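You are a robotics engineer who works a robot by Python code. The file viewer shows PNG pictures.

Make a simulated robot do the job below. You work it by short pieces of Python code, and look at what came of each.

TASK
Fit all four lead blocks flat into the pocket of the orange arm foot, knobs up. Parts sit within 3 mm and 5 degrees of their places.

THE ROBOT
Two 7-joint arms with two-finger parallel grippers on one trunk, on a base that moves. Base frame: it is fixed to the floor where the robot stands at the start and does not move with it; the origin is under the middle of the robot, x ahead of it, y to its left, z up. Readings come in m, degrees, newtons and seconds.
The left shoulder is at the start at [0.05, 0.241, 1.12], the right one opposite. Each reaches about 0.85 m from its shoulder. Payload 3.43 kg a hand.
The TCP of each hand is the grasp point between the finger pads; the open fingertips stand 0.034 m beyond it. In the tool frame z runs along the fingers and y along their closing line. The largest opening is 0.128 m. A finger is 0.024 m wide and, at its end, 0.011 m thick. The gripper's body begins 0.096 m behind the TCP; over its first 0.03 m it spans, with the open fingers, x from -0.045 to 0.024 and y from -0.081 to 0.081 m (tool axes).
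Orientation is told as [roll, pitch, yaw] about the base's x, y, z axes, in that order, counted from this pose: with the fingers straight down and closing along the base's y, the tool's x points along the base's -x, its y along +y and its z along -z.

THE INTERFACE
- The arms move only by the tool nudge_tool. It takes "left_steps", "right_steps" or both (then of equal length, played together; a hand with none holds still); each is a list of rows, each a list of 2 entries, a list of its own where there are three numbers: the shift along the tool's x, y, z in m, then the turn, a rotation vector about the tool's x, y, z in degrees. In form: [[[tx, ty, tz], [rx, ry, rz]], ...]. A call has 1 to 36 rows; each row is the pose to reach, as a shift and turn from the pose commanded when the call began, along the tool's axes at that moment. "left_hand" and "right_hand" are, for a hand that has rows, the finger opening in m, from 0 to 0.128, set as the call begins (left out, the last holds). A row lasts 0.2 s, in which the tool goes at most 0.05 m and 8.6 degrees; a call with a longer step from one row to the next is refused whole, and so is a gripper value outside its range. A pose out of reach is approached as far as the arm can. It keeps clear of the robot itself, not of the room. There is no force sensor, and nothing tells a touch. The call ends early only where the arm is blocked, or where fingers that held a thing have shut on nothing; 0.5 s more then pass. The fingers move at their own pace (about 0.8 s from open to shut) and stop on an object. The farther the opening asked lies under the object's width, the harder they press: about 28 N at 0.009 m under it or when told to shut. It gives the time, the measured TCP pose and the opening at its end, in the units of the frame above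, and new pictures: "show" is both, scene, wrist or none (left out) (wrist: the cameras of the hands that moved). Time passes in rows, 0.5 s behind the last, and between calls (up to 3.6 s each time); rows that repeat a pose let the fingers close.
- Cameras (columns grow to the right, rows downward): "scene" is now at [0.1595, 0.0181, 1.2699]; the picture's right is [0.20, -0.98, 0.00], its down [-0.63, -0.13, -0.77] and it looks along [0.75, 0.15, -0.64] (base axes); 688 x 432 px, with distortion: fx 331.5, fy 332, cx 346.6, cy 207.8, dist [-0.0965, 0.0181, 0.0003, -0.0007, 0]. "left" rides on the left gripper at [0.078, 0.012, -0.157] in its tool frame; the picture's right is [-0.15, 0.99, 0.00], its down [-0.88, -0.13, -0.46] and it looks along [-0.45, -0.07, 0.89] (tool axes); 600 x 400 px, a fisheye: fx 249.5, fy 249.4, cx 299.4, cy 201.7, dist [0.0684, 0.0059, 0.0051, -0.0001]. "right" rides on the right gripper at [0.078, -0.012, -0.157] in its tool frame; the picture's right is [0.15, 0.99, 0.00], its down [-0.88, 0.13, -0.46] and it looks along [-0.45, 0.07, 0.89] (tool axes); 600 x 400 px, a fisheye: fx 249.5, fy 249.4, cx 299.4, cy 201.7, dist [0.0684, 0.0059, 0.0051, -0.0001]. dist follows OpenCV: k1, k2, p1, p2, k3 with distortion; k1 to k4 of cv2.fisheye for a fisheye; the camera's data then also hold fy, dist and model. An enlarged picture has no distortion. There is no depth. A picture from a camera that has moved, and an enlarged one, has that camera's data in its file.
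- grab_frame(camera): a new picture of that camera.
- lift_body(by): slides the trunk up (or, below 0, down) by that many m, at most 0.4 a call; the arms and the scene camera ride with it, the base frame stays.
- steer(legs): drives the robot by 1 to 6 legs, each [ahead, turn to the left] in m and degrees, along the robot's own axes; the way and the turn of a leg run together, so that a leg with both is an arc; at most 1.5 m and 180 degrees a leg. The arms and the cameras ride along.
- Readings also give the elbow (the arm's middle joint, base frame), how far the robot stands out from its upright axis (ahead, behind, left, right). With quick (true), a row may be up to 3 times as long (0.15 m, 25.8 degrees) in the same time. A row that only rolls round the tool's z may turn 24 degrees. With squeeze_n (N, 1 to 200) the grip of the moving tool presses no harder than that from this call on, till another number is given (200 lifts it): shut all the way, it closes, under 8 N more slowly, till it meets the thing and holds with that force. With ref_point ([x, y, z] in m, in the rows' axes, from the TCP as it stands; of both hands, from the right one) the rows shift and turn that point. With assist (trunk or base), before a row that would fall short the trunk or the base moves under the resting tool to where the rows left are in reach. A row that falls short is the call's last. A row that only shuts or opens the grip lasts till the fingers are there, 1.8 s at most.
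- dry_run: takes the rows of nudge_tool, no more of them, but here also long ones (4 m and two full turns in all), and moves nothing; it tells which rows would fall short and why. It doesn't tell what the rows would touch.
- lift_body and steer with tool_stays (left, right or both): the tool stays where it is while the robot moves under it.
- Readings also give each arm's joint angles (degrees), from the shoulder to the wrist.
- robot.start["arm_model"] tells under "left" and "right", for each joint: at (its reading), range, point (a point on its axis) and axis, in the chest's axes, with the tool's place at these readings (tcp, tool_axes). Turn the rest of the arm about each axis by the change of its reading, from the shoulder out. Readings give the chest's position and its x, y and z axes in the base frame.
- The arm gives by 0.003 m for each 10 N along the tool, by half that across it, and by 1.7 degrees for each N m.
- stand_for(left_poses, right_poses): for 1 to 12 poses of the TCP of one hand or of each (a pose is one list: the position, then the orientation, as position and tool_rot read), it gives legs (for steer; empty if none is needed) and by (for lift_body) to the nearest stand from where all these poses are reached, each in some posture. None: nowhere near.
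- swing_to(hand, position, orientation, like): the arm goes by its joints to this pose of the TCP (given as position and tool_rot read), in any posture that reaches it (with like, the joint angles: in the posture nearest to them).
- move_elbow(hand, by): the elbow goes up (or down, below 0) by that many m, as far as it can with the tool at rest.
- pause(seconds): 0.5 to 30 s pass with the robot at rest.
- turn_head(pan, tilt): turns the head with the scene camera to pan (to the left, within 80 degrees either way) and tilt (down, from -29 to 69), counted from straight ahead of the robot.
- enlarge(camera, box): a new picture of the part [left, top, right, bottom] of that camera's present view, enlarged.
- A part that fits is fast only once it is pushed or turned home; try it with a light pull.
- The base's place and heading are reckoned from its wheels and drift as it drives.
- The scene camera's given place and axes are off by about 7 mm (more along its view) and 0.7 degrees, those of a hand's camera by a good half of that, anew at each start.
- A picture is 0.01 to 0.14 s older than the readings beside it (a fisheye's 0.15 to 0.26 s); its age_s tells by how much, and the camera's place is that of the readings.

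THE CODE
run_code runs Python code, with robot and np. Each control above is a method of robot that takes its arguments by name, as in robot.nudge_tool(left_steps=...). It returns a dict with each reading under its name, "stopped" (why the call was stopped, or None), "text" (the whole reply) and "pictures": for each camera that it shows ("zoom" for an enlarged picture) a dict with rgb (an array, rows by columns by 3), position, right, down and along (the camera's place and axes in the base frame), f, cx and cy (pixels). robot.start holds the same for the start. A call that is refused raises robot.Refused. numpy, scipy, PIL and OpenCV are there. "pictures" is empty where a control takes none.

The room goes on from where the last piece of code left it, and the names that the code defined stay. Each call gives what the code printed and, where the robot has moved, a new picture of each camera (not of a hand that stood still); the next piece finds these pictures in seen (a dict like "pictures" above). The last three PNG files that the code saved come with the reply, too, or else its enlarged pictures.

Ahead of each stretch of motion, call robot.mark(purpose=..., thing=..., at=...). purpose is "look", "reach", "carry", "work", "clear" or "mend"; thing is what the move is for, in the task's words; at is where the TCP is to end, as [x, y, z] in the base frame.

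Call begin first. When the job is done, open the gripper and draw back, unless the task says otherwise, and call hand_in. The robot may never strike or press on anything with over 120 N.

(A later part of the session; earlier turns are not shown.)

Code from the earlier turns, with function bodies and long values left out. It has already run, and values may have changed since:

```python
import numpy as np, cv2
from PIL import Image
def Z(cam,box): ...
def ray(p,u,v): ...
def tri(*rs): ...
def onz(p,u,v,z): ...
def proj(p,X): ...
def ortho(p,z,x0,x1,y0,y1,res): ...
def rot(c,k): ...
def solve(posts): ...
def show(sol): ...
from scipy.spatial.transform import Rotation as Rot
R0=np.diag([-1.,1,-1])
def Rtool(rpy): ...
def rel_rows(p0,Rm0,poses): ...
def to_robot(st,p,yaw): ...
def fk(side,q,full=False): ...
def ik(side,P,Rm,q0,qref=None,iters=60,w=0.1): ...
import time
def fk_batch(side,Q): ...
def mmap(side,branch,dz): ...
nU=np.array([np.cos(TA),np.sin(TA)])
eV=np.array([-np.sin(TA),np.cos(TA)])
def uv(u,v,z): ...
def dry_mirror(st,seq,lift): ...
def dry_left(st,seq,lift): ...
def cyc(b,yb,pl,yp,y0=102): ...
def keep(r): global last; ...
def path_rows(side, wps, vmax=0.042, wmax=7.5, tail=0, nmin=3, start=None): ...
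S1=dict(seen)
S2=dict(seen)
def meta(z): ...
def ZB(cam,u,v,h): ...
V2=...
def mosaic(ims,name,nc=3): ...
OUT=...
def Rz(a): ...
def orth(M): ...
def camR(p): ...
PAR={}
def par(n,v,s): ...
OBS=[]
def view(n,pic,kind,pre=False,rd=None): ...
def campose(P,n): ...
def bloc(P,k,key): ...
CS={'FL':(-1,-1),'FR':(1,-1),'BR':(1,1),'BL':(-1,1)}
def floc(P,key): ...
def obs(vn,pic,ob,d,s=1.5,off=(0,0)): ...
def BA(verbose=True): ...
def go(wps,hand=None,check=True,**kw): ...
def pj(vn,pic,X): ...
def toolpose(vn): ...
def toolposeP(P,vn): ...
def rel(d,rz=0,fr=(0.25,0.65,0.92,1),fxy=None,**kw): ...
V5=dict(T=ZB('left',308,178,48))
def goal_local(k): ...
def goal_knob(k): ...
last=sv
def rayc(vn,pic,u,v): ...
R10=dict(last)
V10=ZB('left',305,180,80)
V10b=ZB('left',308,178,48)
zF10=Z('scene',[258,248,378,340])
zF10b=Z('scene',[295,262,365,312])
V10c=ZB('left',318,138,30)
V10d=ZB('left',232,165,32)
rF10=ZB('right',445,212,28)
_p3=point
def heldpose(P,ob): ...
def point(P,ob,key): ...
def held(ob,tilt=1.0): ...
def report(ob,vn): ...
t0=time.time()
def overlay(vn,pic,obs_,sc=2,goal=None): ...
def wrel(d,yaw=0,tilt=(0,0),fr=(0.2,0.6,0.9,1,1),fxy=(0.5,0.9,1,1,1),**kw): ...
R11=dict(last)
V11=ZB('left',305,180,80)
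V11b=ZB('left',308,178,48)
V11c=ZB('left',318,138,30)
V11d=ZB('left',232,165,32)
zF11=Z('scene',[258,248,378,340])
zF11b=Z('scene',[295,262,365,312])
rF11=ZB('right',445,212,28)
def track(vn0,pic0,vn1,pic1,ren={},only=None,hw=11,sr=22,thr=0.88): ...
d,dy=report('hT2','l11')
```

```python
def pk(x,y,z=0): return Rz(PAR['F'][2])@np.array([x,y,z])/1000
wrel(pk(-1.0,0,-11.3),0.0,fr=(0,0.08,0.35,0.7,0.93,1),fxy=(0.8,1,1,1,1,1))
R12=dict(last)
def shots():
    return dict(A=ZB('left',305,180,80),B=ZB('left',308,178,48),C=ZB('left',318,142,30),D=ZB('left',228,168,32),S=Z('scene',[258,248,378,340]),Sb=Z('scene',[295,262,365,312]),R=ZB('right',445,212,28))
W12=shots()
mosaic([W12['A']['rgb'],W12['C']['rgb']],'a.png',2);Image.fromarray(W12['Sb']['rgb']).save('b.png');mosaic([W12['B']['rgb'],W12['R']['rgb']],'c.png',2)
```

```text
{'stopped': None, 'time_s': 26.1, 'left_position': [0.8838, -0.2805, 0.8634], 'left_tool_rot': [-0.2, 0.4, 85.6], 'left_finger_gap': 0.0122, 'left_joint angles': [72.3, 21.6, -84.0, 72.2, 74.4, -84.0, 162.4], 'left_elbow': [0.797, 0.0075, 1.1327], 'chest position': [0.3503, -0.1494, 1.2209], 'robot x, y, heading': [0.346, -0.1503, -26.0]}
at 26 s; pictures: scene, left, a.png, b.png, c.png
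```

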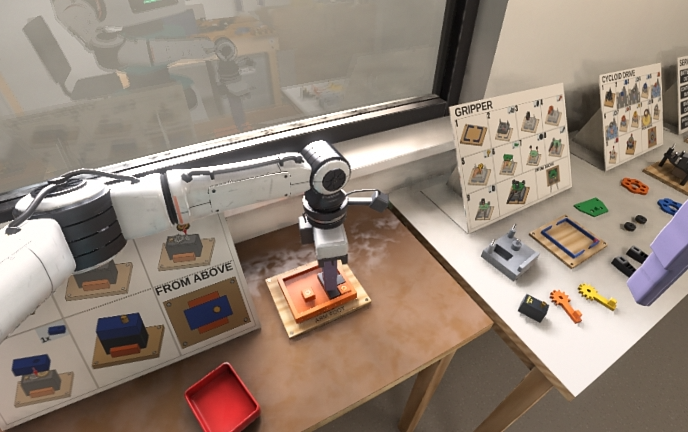

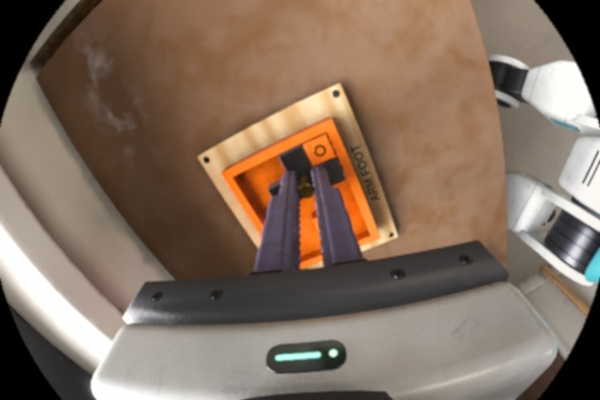

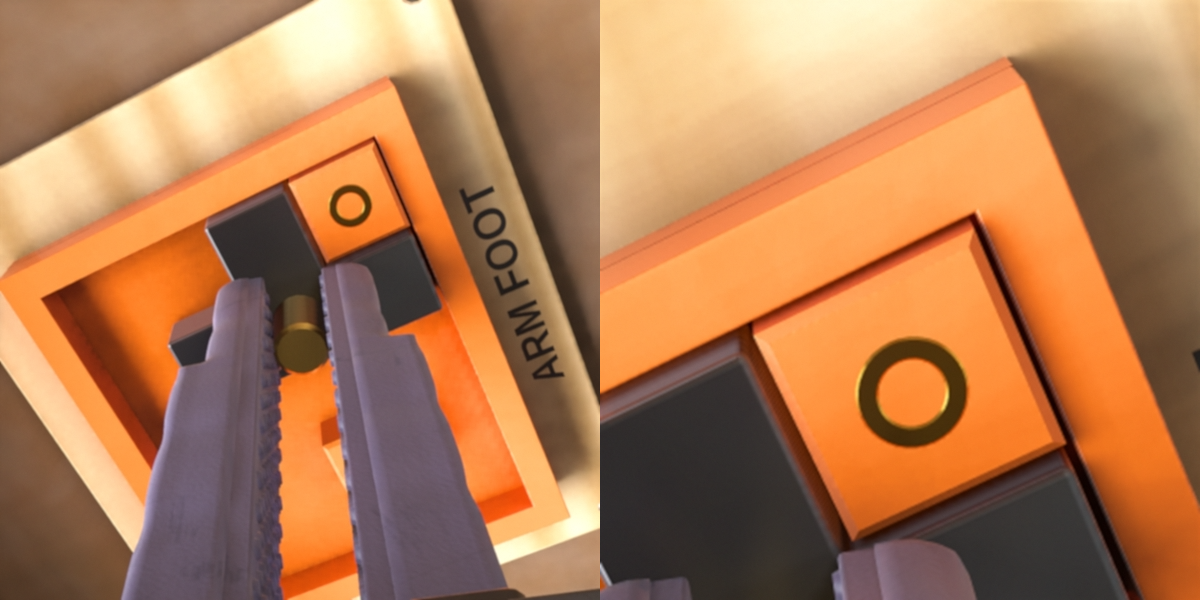

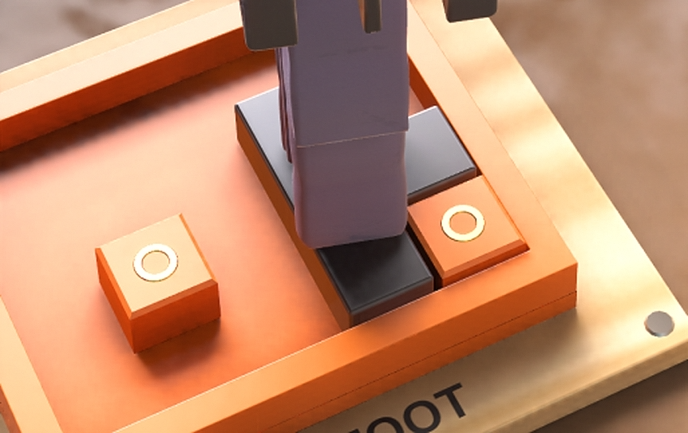

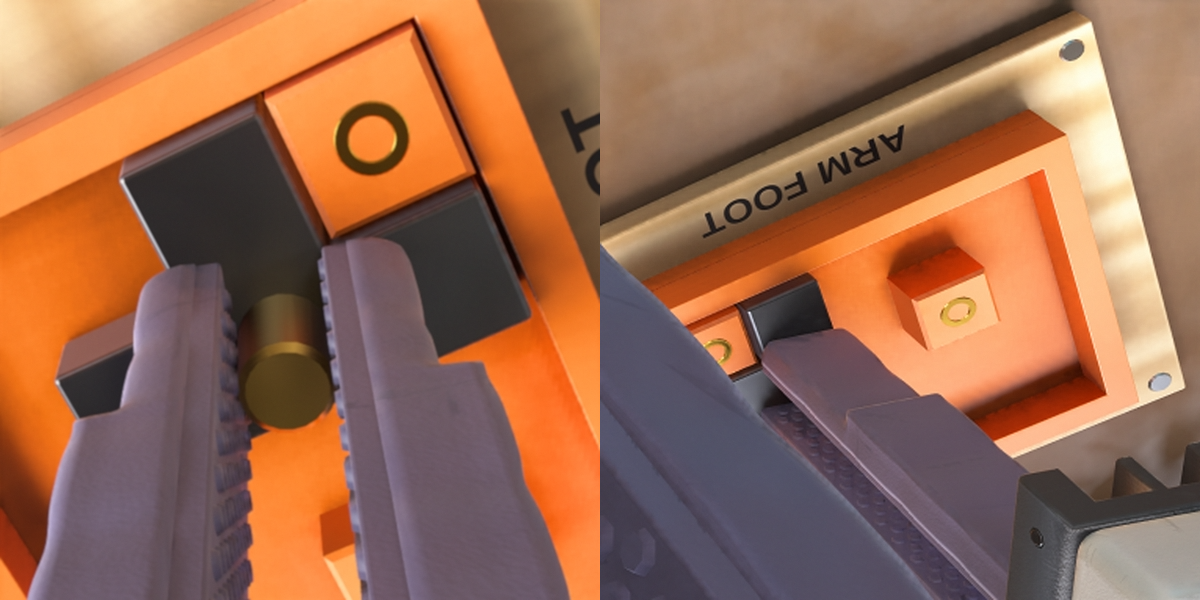

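```python
# held blocks are now tied to the tool: 'gT1@view'
_p4=point
def gpose(P,ob):
    n,vn=ob.split('@');b=P[n];tp,Rw=toolposeP(P,vn)
    return tp+Rw@b[:3],Rw@Rot.from_rotvec([b[4],b[5],0],degrees=True).as_matrix()@R0@Rz(b[3])
def point(P,ob,key):
    if ob[0]=='g':
        t,R=gpose(P,ob);return t+R@(bloc(P,ob[1],key)-bloc(P,ob[1],'k')*[1,1,0])
    return _p4(P,ob,key)
def report(ob):
    k=ob[1];g_,a=goal_knob(k);t,R=gpose(PAR,ob) if ob[0]=='g' else heldpose(PAR,ob);F=PAR['F']
    d=np.array([g_[0],g_[1],F[3]-PAR['Fd'][3]])-t;dy=(a-np.degrees(np.arctan2(R[1,0],R[0,0]))+180)%360-180
    print(ob,'to go: world',d*1000,'pocket',Rz(F[2]).T@d*1000,'yaw',round(dy,2),'z axis',np.degrees(R[:2,2]),'above rim',round((t[2]-F[3])*1000,2))
    return d,dy
par('gT1',[-0.0007,0,0.0497,-73,0,0],[.003,.001,.002,5,.4,.7])
OBS[:]=[(o[:4]+({'hT1':'gT1@l10','hT2':'gT1@l11'}.get(o[4],o[4]),)+o[5:]) for o in OBS if (o[0],o[5]) not in (('s11',(1,0,0)),('s11',(2,0)),('l11','qFR'))]
for n in ('hT1','hT2'): PAR.pop(n)
def views(i,W,rd):
    view('l%d'%i,W['A'],'mL',False,rd);view('s%d'%i,W['S'],'mS')
    if 'R' in W: view('r%d'%i,W['R'],'mR')
views(12,W12,R12);g_='gT1@l12'
obs('l12',W12['A'],'F',{'iBR':(41,297),'iFR':(375,137),'oFL':(569,516),'iFL':(533,506),'p2':(350,205)},1)
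obs('l12',W12['C'],'F',{'iFR':(977,211),'p2':(911,391),'qFR':(1009,57),'oFR':(1027,83)},off=(600,0))
obs('l12',W12['B'],g_,{(1,0):(258,111),(2,0):(120,179),(3,1):(55,380),(0,2):(532,315),'k':(288,388)})
obs('s12',W12['Sb'],'F',{'p1':(155,262),'p2':(462.5,223),'iFR':(529,249),'oFR':(578,263),'qFR':(576,307)});obs('s12',W12['Sb'],'free',{'FFR':(659,324)})
track('s10',zF10,'s12',W12['S'])
obs('s12',W12['Sb'],g_,{(3,2):(234,104),(0,2):(350,312),(0,1):(434,277),(1,0):(477,166),(2,0):(438,105)})
obs('r12',W12['R'],'F',{'oFL':(1066,133),'oBL':(1138,402),'iFL':(1042,168),'iBL':(1106,394),'qFL':(1028,107),'p1':(957,311)},off=(600,0));obs('r12',W12['R'],'free',{'FFL':(1072,49),'FBL':(1159,381)},off=(600,0))
obs('r12',W12['R'],g_,{(0,1):(747,309),(0,2):(817,279)},off=(600,0))
BA(False);print(PAR['gT1'],PAR['Fd'],PAR['F'],PAR['zt'])
for i in (10,11,12): report('gT1@l%d'%i);print(toolpose('l%d'%i)[0])
# floor from the post's foot and the inner wall
def height_below(vn,pic,X,u,v):
    zs=np.arange(-0.02,0.02,0.0001);P=pj(vn,pic,np.array(X)+np.outer(zs,[0,0,1]));e=np.linalg.norm(P-[u,v],axis=1);return round(zs[e.argmin()]*1000,1),round(e.min(),1)
Fw=lambda x,y,z: np.array([PAR['F'][0],PAR['F'][1],PAR['F'][3]])+pk(x,y,z)
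print('post foot',height_below('s12',W12['Sb'],Fw(-32.2,-21.2,0),135,352),height_below('s12',W12['Sb'],Fw(-11.8,-21.2,0),221,318))
print('post foot r',height_below('r12',W12['R'],Fw(-32.2,-21.2,0),352,244),height_below('r12',W12['R'],Fw(-11.8,-21.2,0),285,277))
print([PAR['x'+k][2] for k in ('FFL','FFR','FBL','FBR')])
```

```text
s12 [('oBL', (2.1, -0.8)), ('iBL', (-0.2, -1.1)), ('oFL', (0.9, -0.0)), ('iFL', (-1.1, -0.4)), ('FBL', (0.3, -0.1)), ('FFL', 'lost')]
rms 0.6757542795324699
  out l12 F qFR [-3.8017  0.6763]
[ -0.0007   0.       0.0494 -73.2037   0.0408  -0.2179] [0.1101 0.0884 0.008  0.0107 0.0032 0.017 ] [  0.8905  -0.2544 -77.4435   0.8228] [0.7991]
gT1@l10 to go: world [  1.4848  -1.0206 -23.1839] pocket [  1.3189   1.2274 -23.1839] yaw 0.47 z axis [-0.4475  0.1031] above rim 12.47
[ 0.8833 -0.2798  0.8846]
gT1@l11 to go: world [ -0.3865   0.6582 -11.5539] pocket [ -0.7265  -0.2341 -11.5539] yaw 0.09 z axis [-0.3575  0.1455] above rim 0.84
[ 0.8852 -0.2814  0.873 ]
gT1@l12 to go: world [-0.2456 -0.6155 -0.6163] pocket [ 0.5474 -0.3735 -0.6163] yaw -0.01 z axis [-0.3622  0.1484] above rim -10.09
[ 0.8851 -0.2801  0.8621]
post foot (np.float64(-11.0), np.float64(0.2)) (np.float64(-11.9), np.float64(1.3))
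post foot r (np.float64(-12.8), np.float64(1.3)) (np.float64(-11.3), np.float64(2.1))
[np.float64(0.8061001028785835), np.float64(0.8062219106758265), np.float64(0.8058576410400955), np.float64(0.806344753145681)]
at 26 s; pictures: none, as the robot has not moved
```

```python
sc=seen['scene'];rr_=robot.grab_frame(camera='right')['pictures']['right']
TRc=tri(rayc('s12',sc,210,167),rayc('s1',S1['scene'],459,87),rayc('r12',rr_,541,292))
BRc=tri(rayc('s12',sc,260,328),rayc('s1',S1['scene'],454,211),rayc('r12',rr_,478,189),rayc('l2',S2['left'],168,186))
def onzc(vn,pic,u,v,z): o,d=rayc(vn,pic,u,v);return o+d*(z-o[2])/d[2]
BLc=onzc('l2',S2['left'],410,151,0.8);TLc=onzc('s1',S1['scene'],285,90,TRc[0][2])
UV=lambda X: np.array([X[:2]@nU,X[:2]@eV,X[2]])
print(UV(TRc[0]),TRc[1],UV(BRc[0]),BRc[1],UV(BLc),UV(TLc))
sv_=tri(rayc('l2',V2['S'],338,356),rayc('l5',V5['S'],509,467));print('servo top',UV(sv_[0]),sv_[1])
for k in 'UPL': print(k,UV(point(PAR,k,'k')),UV(goal_knob(k)[0]),goal_knob(k)[1]-PAR['b'+k][2])
wrel(pk(0.3,-0.15,-1.8),0,fr=(0.6,1),fxy=(1,1))
robot.mark(purpose='clear',thing='T-shaped lead block',at=[0.884,-0.28,0.90])
keep(robot.nudge_tool(left_steps=[[[0,0,0],[0,0,0]]],left_hand=0.027))
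R13=dict(last);W13=shots()
mosaic([W13['A']['rgb'],W13['R']['rgb']],'a.png',2);Image.fromarray(W13['Sb']['rgb']).save('b.png')
zG=Z('scene',[270,120,410,270]);Image.fromarray(zG['rgb']).save('c.png')
```

```text
[ 0.9478 -0.3135  1.0635] [0.0049, 0.0059, 0.0028] [ 0.7909 -0.3105  0.8014] [0.0028, 0.004, 0.0035, 0.0044] [0.7869 0.1104 0.8   ] [0.9378 0.1104 1.0635]
servo top [0.7018 0.089  0.8869] [0.0001, 0.0001]
U [0.9033 0.2546 0.8305] [ 0.8508 -0.4557  0.8436] -13.230844575252405
P [0.7993 0.2815 0.8305] [ 0.8335 -0.3991  0.8436] 70.05655399028004
L [0.6496 0.2847 0.8305] [ 0.7852 -0.423   0.8436] 180.2859420738963
{'stopped': None, 'time_s': 26.8, 'left_position': [0.8851, -0.2816, 0.864], 'left_tool_rot': [-0.2, 0.1, 85.8], 'left_finger_gap': 0.0123, 'left_joint angles': [72.3, 21.2, -84.0, 71.8, 74.4, -84.2, 162.2], 'left_elbow': [0.7951, 0.0052, 1.1346], 'chest position': [0.35, -0.1492, 1.2209], 'robot x, y, heading': [0.346, -0.1503, -26.0]}
{'stopped': None, 'time_s': 27.6, 'left_position': [0.8844, -0.2809, 0.862], 'left_tool_rot': [-0.2, 0.2, 85.6], 'left_finger_gap': 0.0269, 'left_joint angles': [72.2, 21.1, -84.0, 71.6, 74.3, -84.1, 162.1], 'left_elbow': [0.7951, 0.0052, 1.1346], 'chest position': [0.35, -0.1493, 1.2208], 'robot x, y, heading': [0.346, -0.1503, -26.0]}
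at 28 s; pictures: scene, left, a.png, b.png, c.png
```

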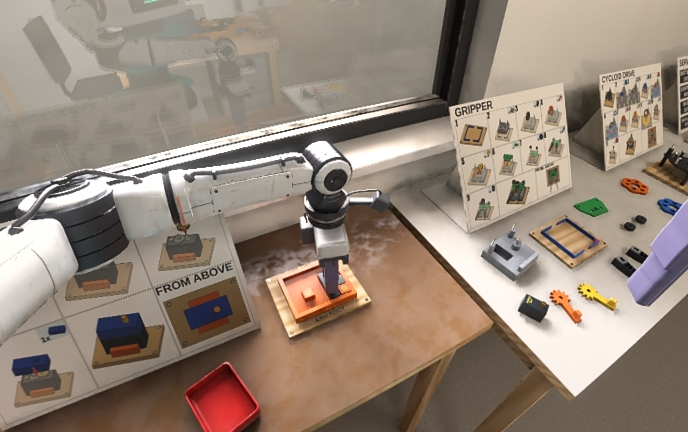

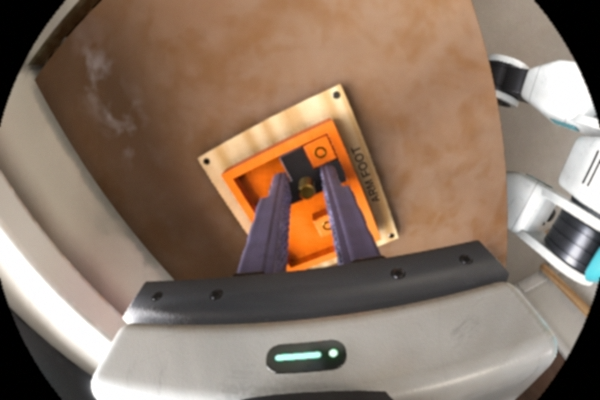

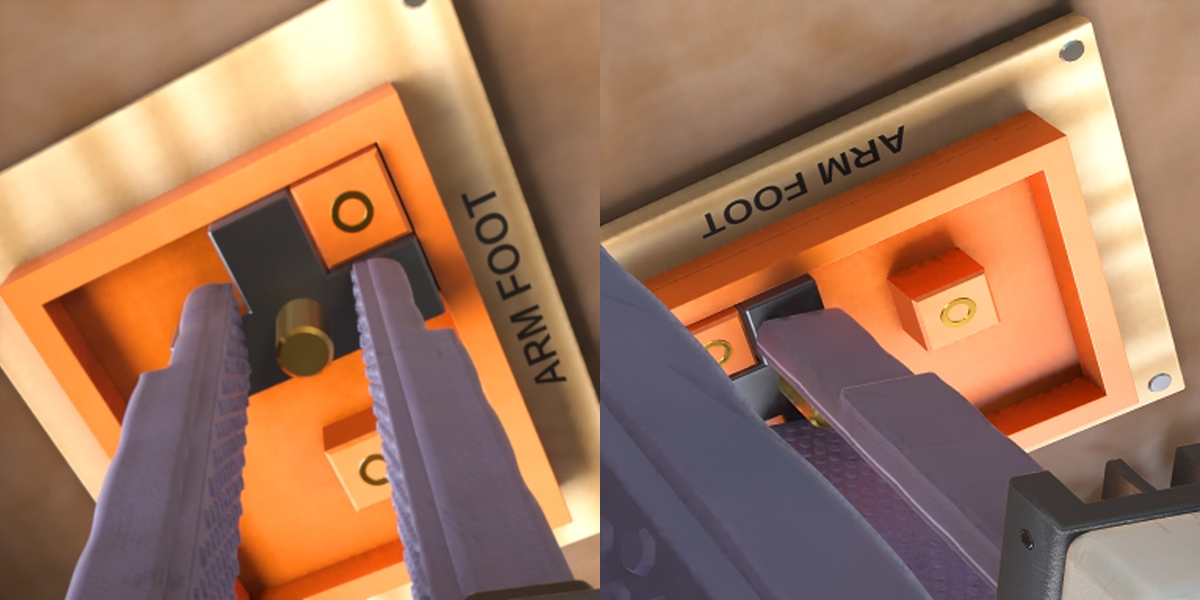

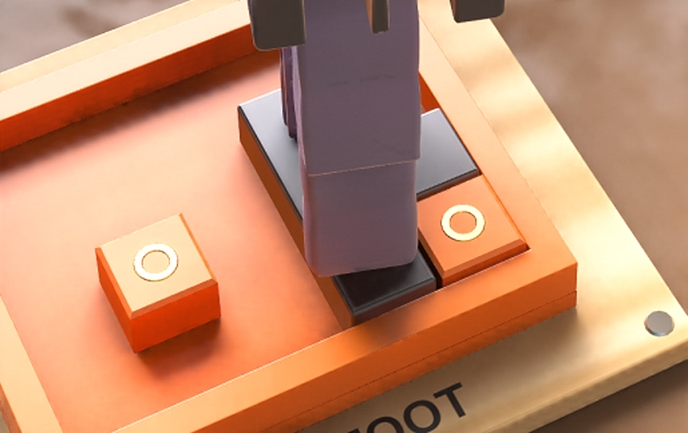

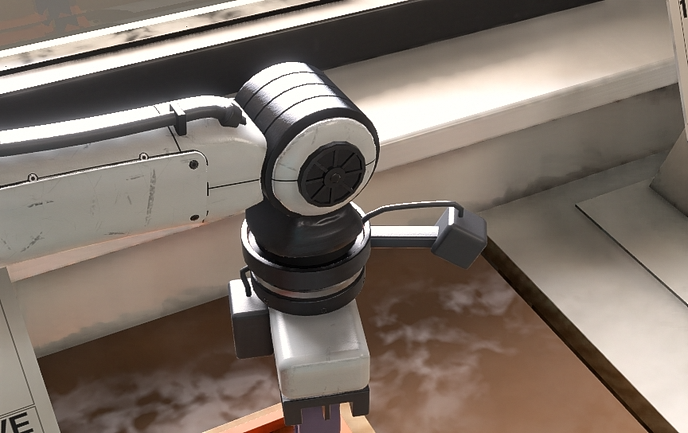

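```python
kU=point(PAR,'U','k');p=last['left_position']
robot.mark(purpose='reach',thing='U-shaped lead block',at=[kU[0],kU[1],0.849])
go([([p[0],p[1],0.892],85.6),(uv(0.765,-0.37,0.94),82),(uv(0.738,-0.18,0.96),78),(uv(0.738,0.04,0.962),80),(uv(0.775,0.21,0.955),86),(uv(0.875,0.257,0.925),92),([kU[0],kU[1],0.893],93),([kU[0],kU[1],0.879],93)],hand=0.036,tail=1,vmax=0.045)
R14=dict(last);V14=ZB('left',308,170,48);Image.fromarray(V14['rgb']).save('a.png')
view('l14',V14,'mL',False,R14)
for key in OUT['U']+['k']: print(key,pj('l14',V14,point(PAR,'U',key)).round(1))
```

```text
24 rows
{'stopped': None, 'time_s': 32.6, 'left_position': [0.8276, 0.4371, 0.8767], 'left_tool_rot': [0.3, -0.1, 93.1], 'left_finger_gap': 0.0363, 'left_joint angles': [76.3, 107.3, -104.9, 70.2, 104.2, -65.5, 78.5], 'left_elbow': [0.5655, 0.3472, 1.231], 'chest position': [0.3503, -0.1494, 1.2199], 'robot x, y, heading': [0.346, -0.1503, -26.0]}
(0, 0) [[535.8 373.6]]
(1, 0) [[476.7 270.4]]
(1, 1) [[354.1 340.6]]
(2, 1) [[277.  217.3]]
(2, 0) [[403.  141.3]]
(3, 0) [[334.4  21.4]]
(3, 2) [[ 91.6 174.9]]
(0, 2) [[309.2 497.9]]
k [[265.2 353.3]]
at 33 s; pictures: scene, left, a.png
```

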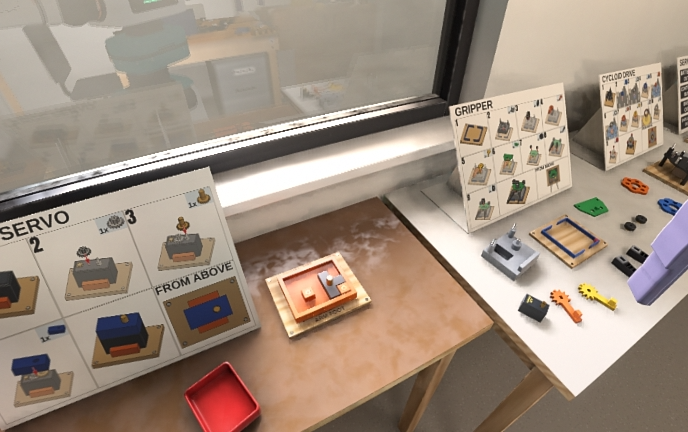

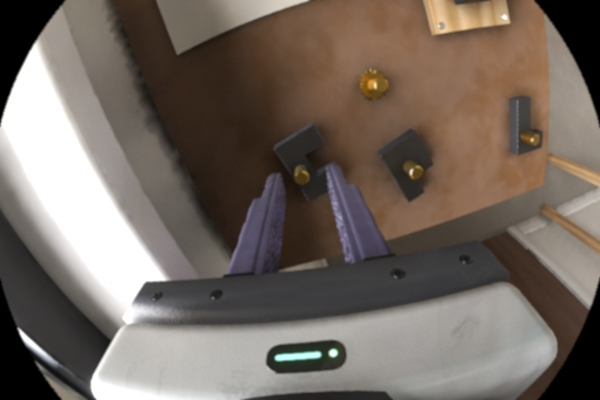

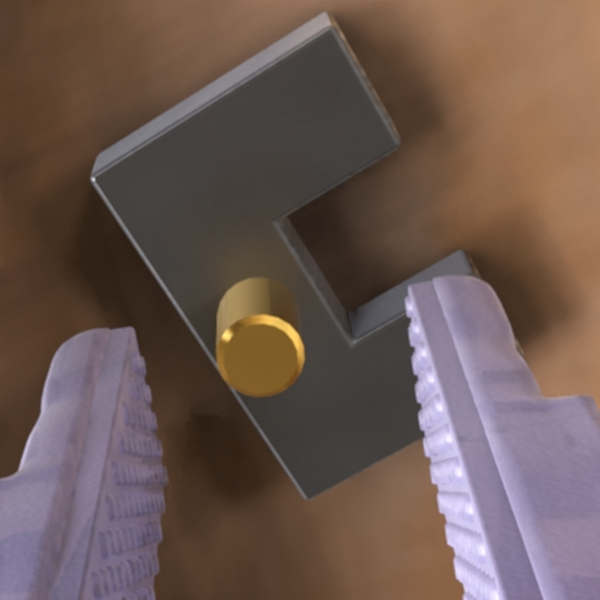

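```python
obs('l14',V14,'U',{(1,1):(353,344),(2,1):(273,221),(2,0):(398,145),(3,0):(330,25),(3,2):(90,178),(0,2):(307,499),'k':(260,356)})
V14P=ZB('left',407,165,42);V14L=ZB('left',525,126,34);zF14=Z('scene',[278,255,362,318])
view('s14',zF14,'mS')
BA(False)
tp,Rw=toolpose('l14');kk=Rw.T@(point(PAR,'U','k')-tp);print(tp,'knob in tool',kk*1000,point(PAR,'U','k'),PAR['bU'])
mosaic([V14P['rgb'],V14L['rgb']],'a.png',2)
g_,a=goal_knob('T');par('hT',[g_[0],g_[1],PAR['F'][3]-0.011,a,0,0],[.003,.003,.002,3,.05,.05])
Image.fromarray(overlay('s14',zF14,['hT'])).save('b.png');Image.fromarray(zF14['rgb']).resize((1376,866),Image.BICUBIC).save('c.png')
```

```text
rms 0.6749039773224984
  out s6 T1 (1, 0) [ 0.1679 -3.7572]
  out l12 F qFR [-3.7888  0.7045]
[0.8283 0.4373 0.8767] knob in tool [ 0.2043 -2.9335 46.392 ] [0.8312 0.4373 0.8303] [  0.7873   0.4529 -64.1453]
at 33 s; pictures: a.png, b.png, c.png
```

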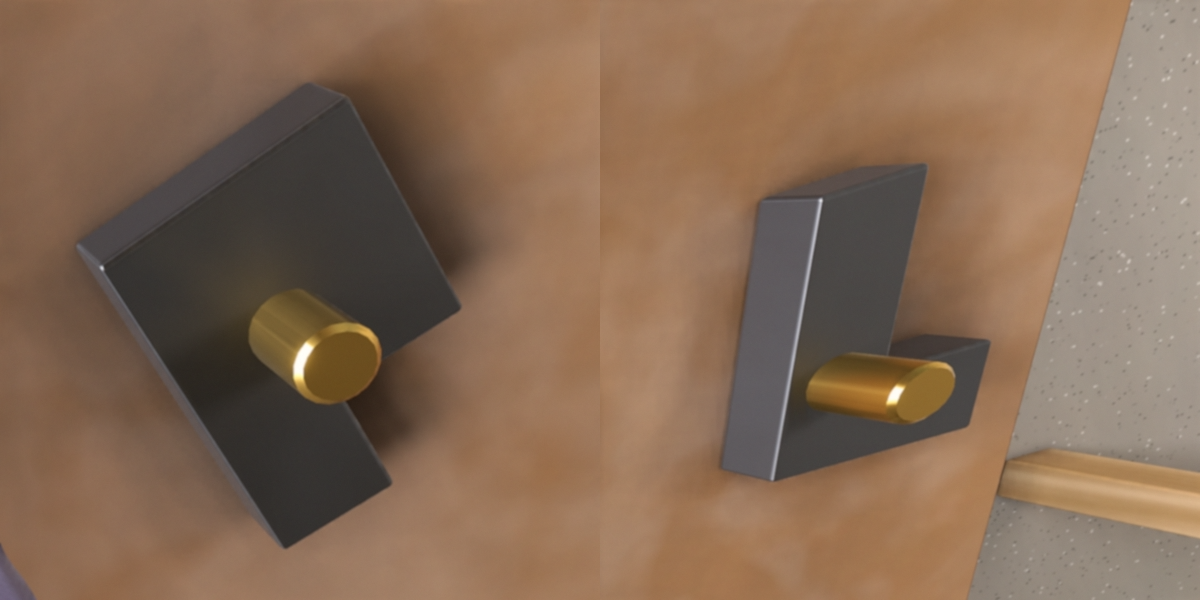

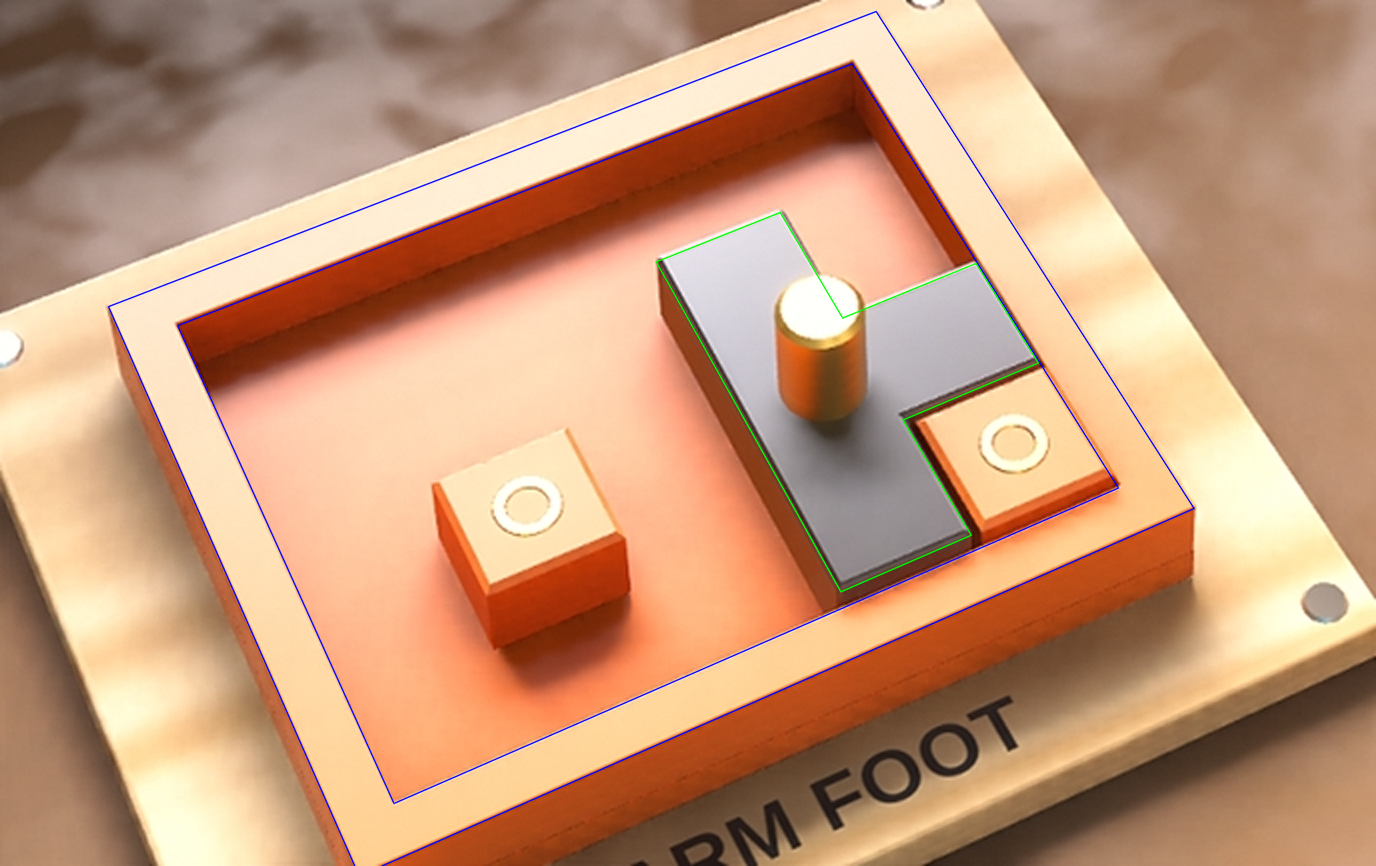

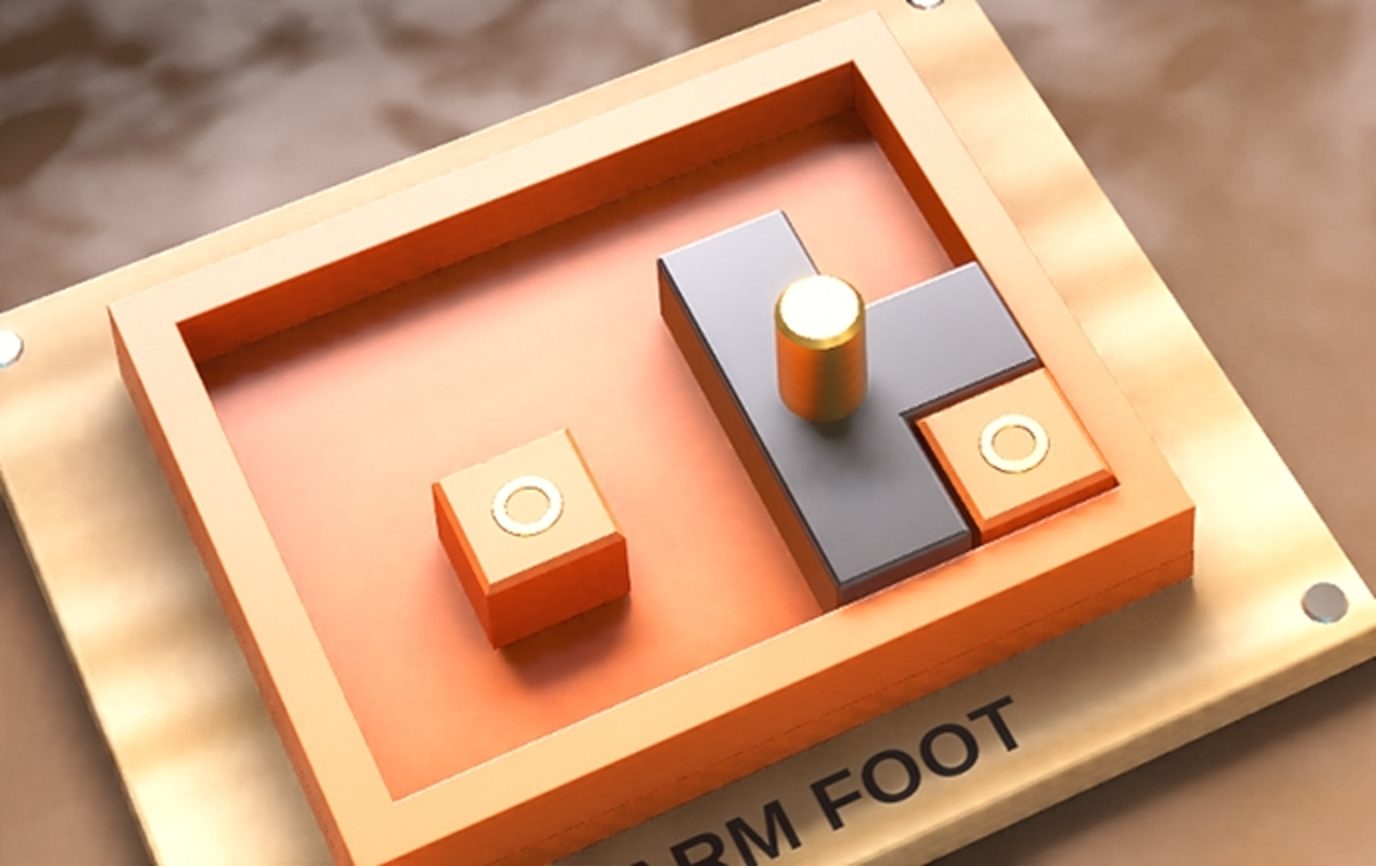

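```python
obs('l14',V14P,'P',{(3,2):(102,267),(3,0):(348,96),(1,0):(462,307),(0,1):(392,484),(0,2):(285,549),'k':(339,364),(3,2,0):(74,245),(3,0,0):(308,82)})
obs('l14',V14L,'L',{(3,2):(821,198),(3,1):(928,163),(1,0):(991,341),(0,0):(969,427),(0,2):(773,481),(3,2,0):(760,199),(0,2,0):(721,468),'k':(924,391)},off=(600,0))
h2=lambda d:{k:((u+0.5)/2-0.5,(v+0.5)/2-0.5) for k,(u,v) in d.items()}
obs('s14',zF14,'F',h2({'iBL':(176,323),'iBR':(853,61),'iFR':(1119,486),'iFL':(393,802),'oFR':(1195,508),'oBL':(108,306),'oBR':(877,10),'p1':(527,505),'p2':(1014,443),'qFR':(1192,577),'bBR':(853,108)}),1)
obs('s14',zF14,'hT',h2({(3,2):(657,259),(3,1):(782,209),(2,0):(976,261),(1,0):(1039,360),(1,1):(903,414),(0,1):(972,532),(0,2):(839,588),'k':(820,306)}),1)
dz=kk[2]+PAR['dim'][3]-0.034-0.0022
rel([kk[0],kk[1],dz],fr=(0.15,0.5,0.83,0.97,1),fxy=(0.5,0.95,1,1,1))
keep(robot.nudge_tool(left_steps=[[[0,0,0],[0,0,0]]],left_hand=0.0))
R15=dict(last);V15=ZB('left',308,182,52);Image.fromarray(V15['rgb']).save('a.png')
view('l15',V15,'mL',False,R15)
for key in OUT['U']+['k']: print(key,pj('l15',V15,point(PAR,'U',key)).round(1))
```

```text
{'stopped': None, 'time_s': 33.8, 'left_position': [0.8319, 0.4371, 0.8492], 'left_tool_rot': [0.2, -0.2, 93.1], 'left_finger_gap': 0.0363, 'left_joint angles': [76.0, 104.0, -110.6, 67.3, 107.9, -60.4, 77.0], 'left_elbow': [0.5838, 0.3437, 1.2264], 'chest position': [0.3503, -0.1494, 1.2199], 'robot x, y, heading': [0.346, -0.1503, -26.0]}
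{'stopped': None, 'time_s': 34.6, 'left_position': [0.8307, 0.437, 0.8477], 'left_tool_rot': [0.2, -0.2, 93.0], 'left_finger_gap': 0.0126, 'left_joint angles': [76.0, 104.1, -110.6, 67.3, 108.0, -60.4, 76.9], 'left_elbow': [0.5856, 0.3443, 1.2267], 'chest position': [0.3503, -0.1494, 1.2199], 'robot x, y, heading': [0.346, -0.1503, -26.0]}
(0, 0) [[568.6 370.2]]
(1, 0) [[508.8 266. ]]
(1, 1) [[380.9 337.5]]
(2, 1) [[301.6 212.4]]
(2, 0) [[433.3 134.4]]
(3, 0) [[362.6  11.1]]
(3, 2) [[108.7 169.7]]
(0, 2) [[333.5 495.4]]
k [[289.1 357.7]]
at 35 s; pictures: scene, left, a.png
```

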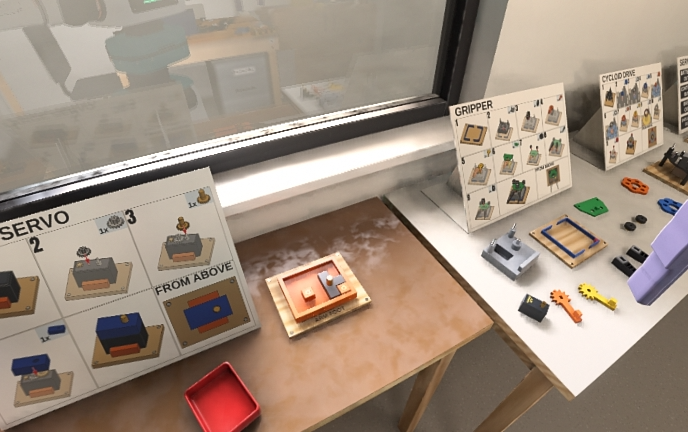

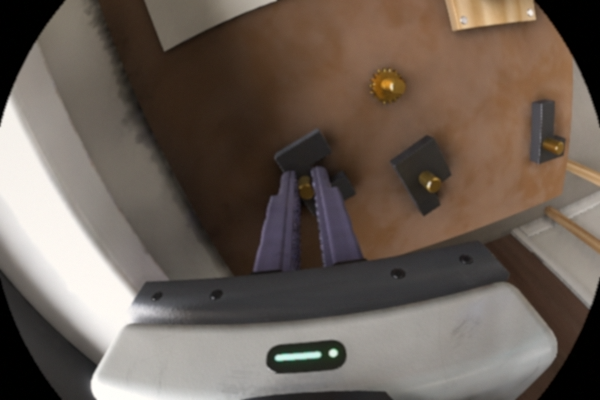

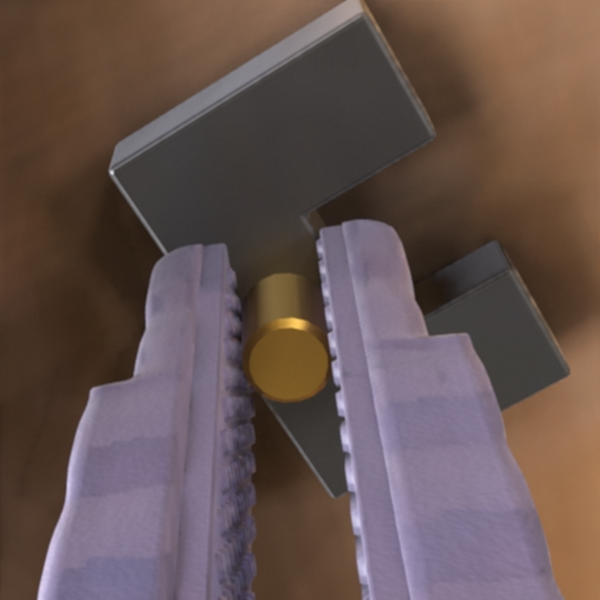

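```python
obs('l15',V15,'U',{(0,0):(571,373),(1,0):(511,266),(2,1):(300,215),(2,0):(435,136),(3,0):(363,12),(3,2):(109,171),(0,2):(334,499),'k':(287,361)})
gk,ga=goal_knob('U')
robot.mark(purpose='carry',thing='U-shaped lead block',at=[gk[0],gk[1],0.861])
keep(robot.nudge_tool(left_steps=[[[0,0,-z],[0,0,0]] for z in (0.002,0.007,0.015,0.024,0.030)]))
V16=ZB('left',308,182,52);mosaic([V15['rgb'],V16['rgb']],'a.png',2)
```

```text
{'stopped': None, 'time_s': 36.0, 'left_position': [0.8317, 0.437, 0.8786], 'left_tool_rot': [0.2, -0.2, 93.0], 'left_finger_gap': 0.0126, 'left_joint angles': [75.4, 107.0, -103.9, 70.0, 104.3, -65.6, 78.6], 'left_elbow': [0.5708, 0.3459, 1.2356], 'chest position': [0.3506, -0.1491, 1.2199], 'robot x, y, heading': [0.346, -0.1503, -26.0]}
at 36 s; pictures: scene, left, a.png
```

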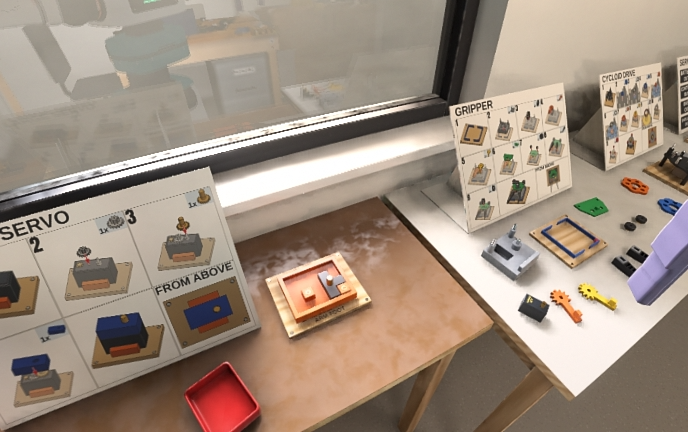

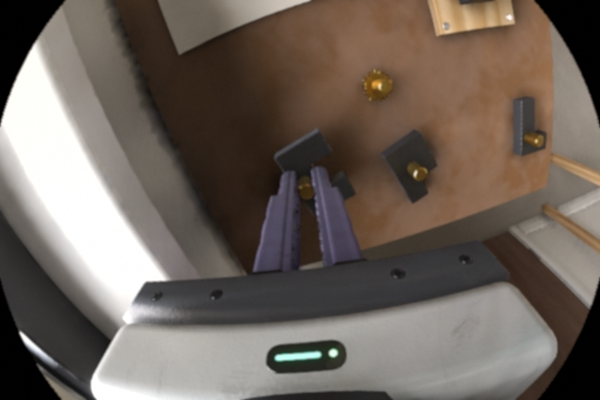

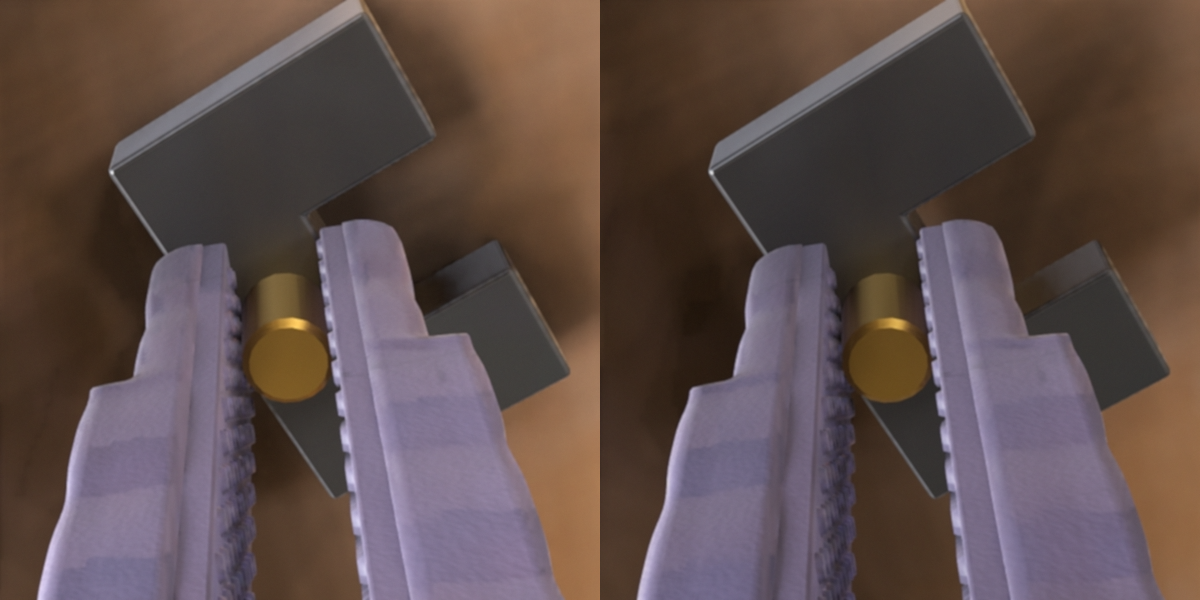

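```python
yawP=last['left_tool_rot'][2]+ga-PAR['bU'][2];print(yawP)
go([(uv(0.865,0.257,0.925),92),(uv(0.775,0.21,0.958),87),(uv(0.738,0.04,0.962),80),(uv(0.738,-0.18,0.945),76),(uv(0.77,-0.38,0.925),77),([gk[0]-0.004,gk[1]+0.001,0.908],yawP),([gk[0]+0.0005,gk[1],0.896],yawP),([gk[0]+0.0005,gk[1],0.881],yawP)],vmax=0.031,wmax=5,tail=1)
def shots():
    return dict(A=ZB('left',325,178,88),B=ZB('left',308,182,52),S=Z('scene',[258,248,378,340]),Sb=Z('scene',[278,255,362,318]),R=ZB('right',445,212,28))
R17=dict(last);W17=shots();views(17,W17,R17)
mosaic([W17['A']['rgb'],W17['B']['rgb']],'a.png',2);Image.fromarray(W17['Sb']['rgb']).resize((1376,866),Image.BICUBIC).save('b.png');Image.fromarray(W17['R']['rgb']).save('c.png')
```

```text
79.67658595608225
33 rows
{'stopped': None, 'time_s': 42.7, 'left_position': [0.9303, -0.2692, 0.8835], 'left_tool_rot': [-0.3, 0.4, 79.8], 'left_finger_gap': 0.0126, 'left_joint angles': [74.9, 21.1, -82.1, 63.6, 76.3, -85.4, 148.0], 'left_elbow': [0.7981, 0.0045, 1.1442], 'chest position': [0.3506, -0.1495, 1.2199], 'robot x, y, heading': [0.346, -0.1503, -26.0]}
at 43 s; pictures: scene, left, a.png, b.png, c.png
```

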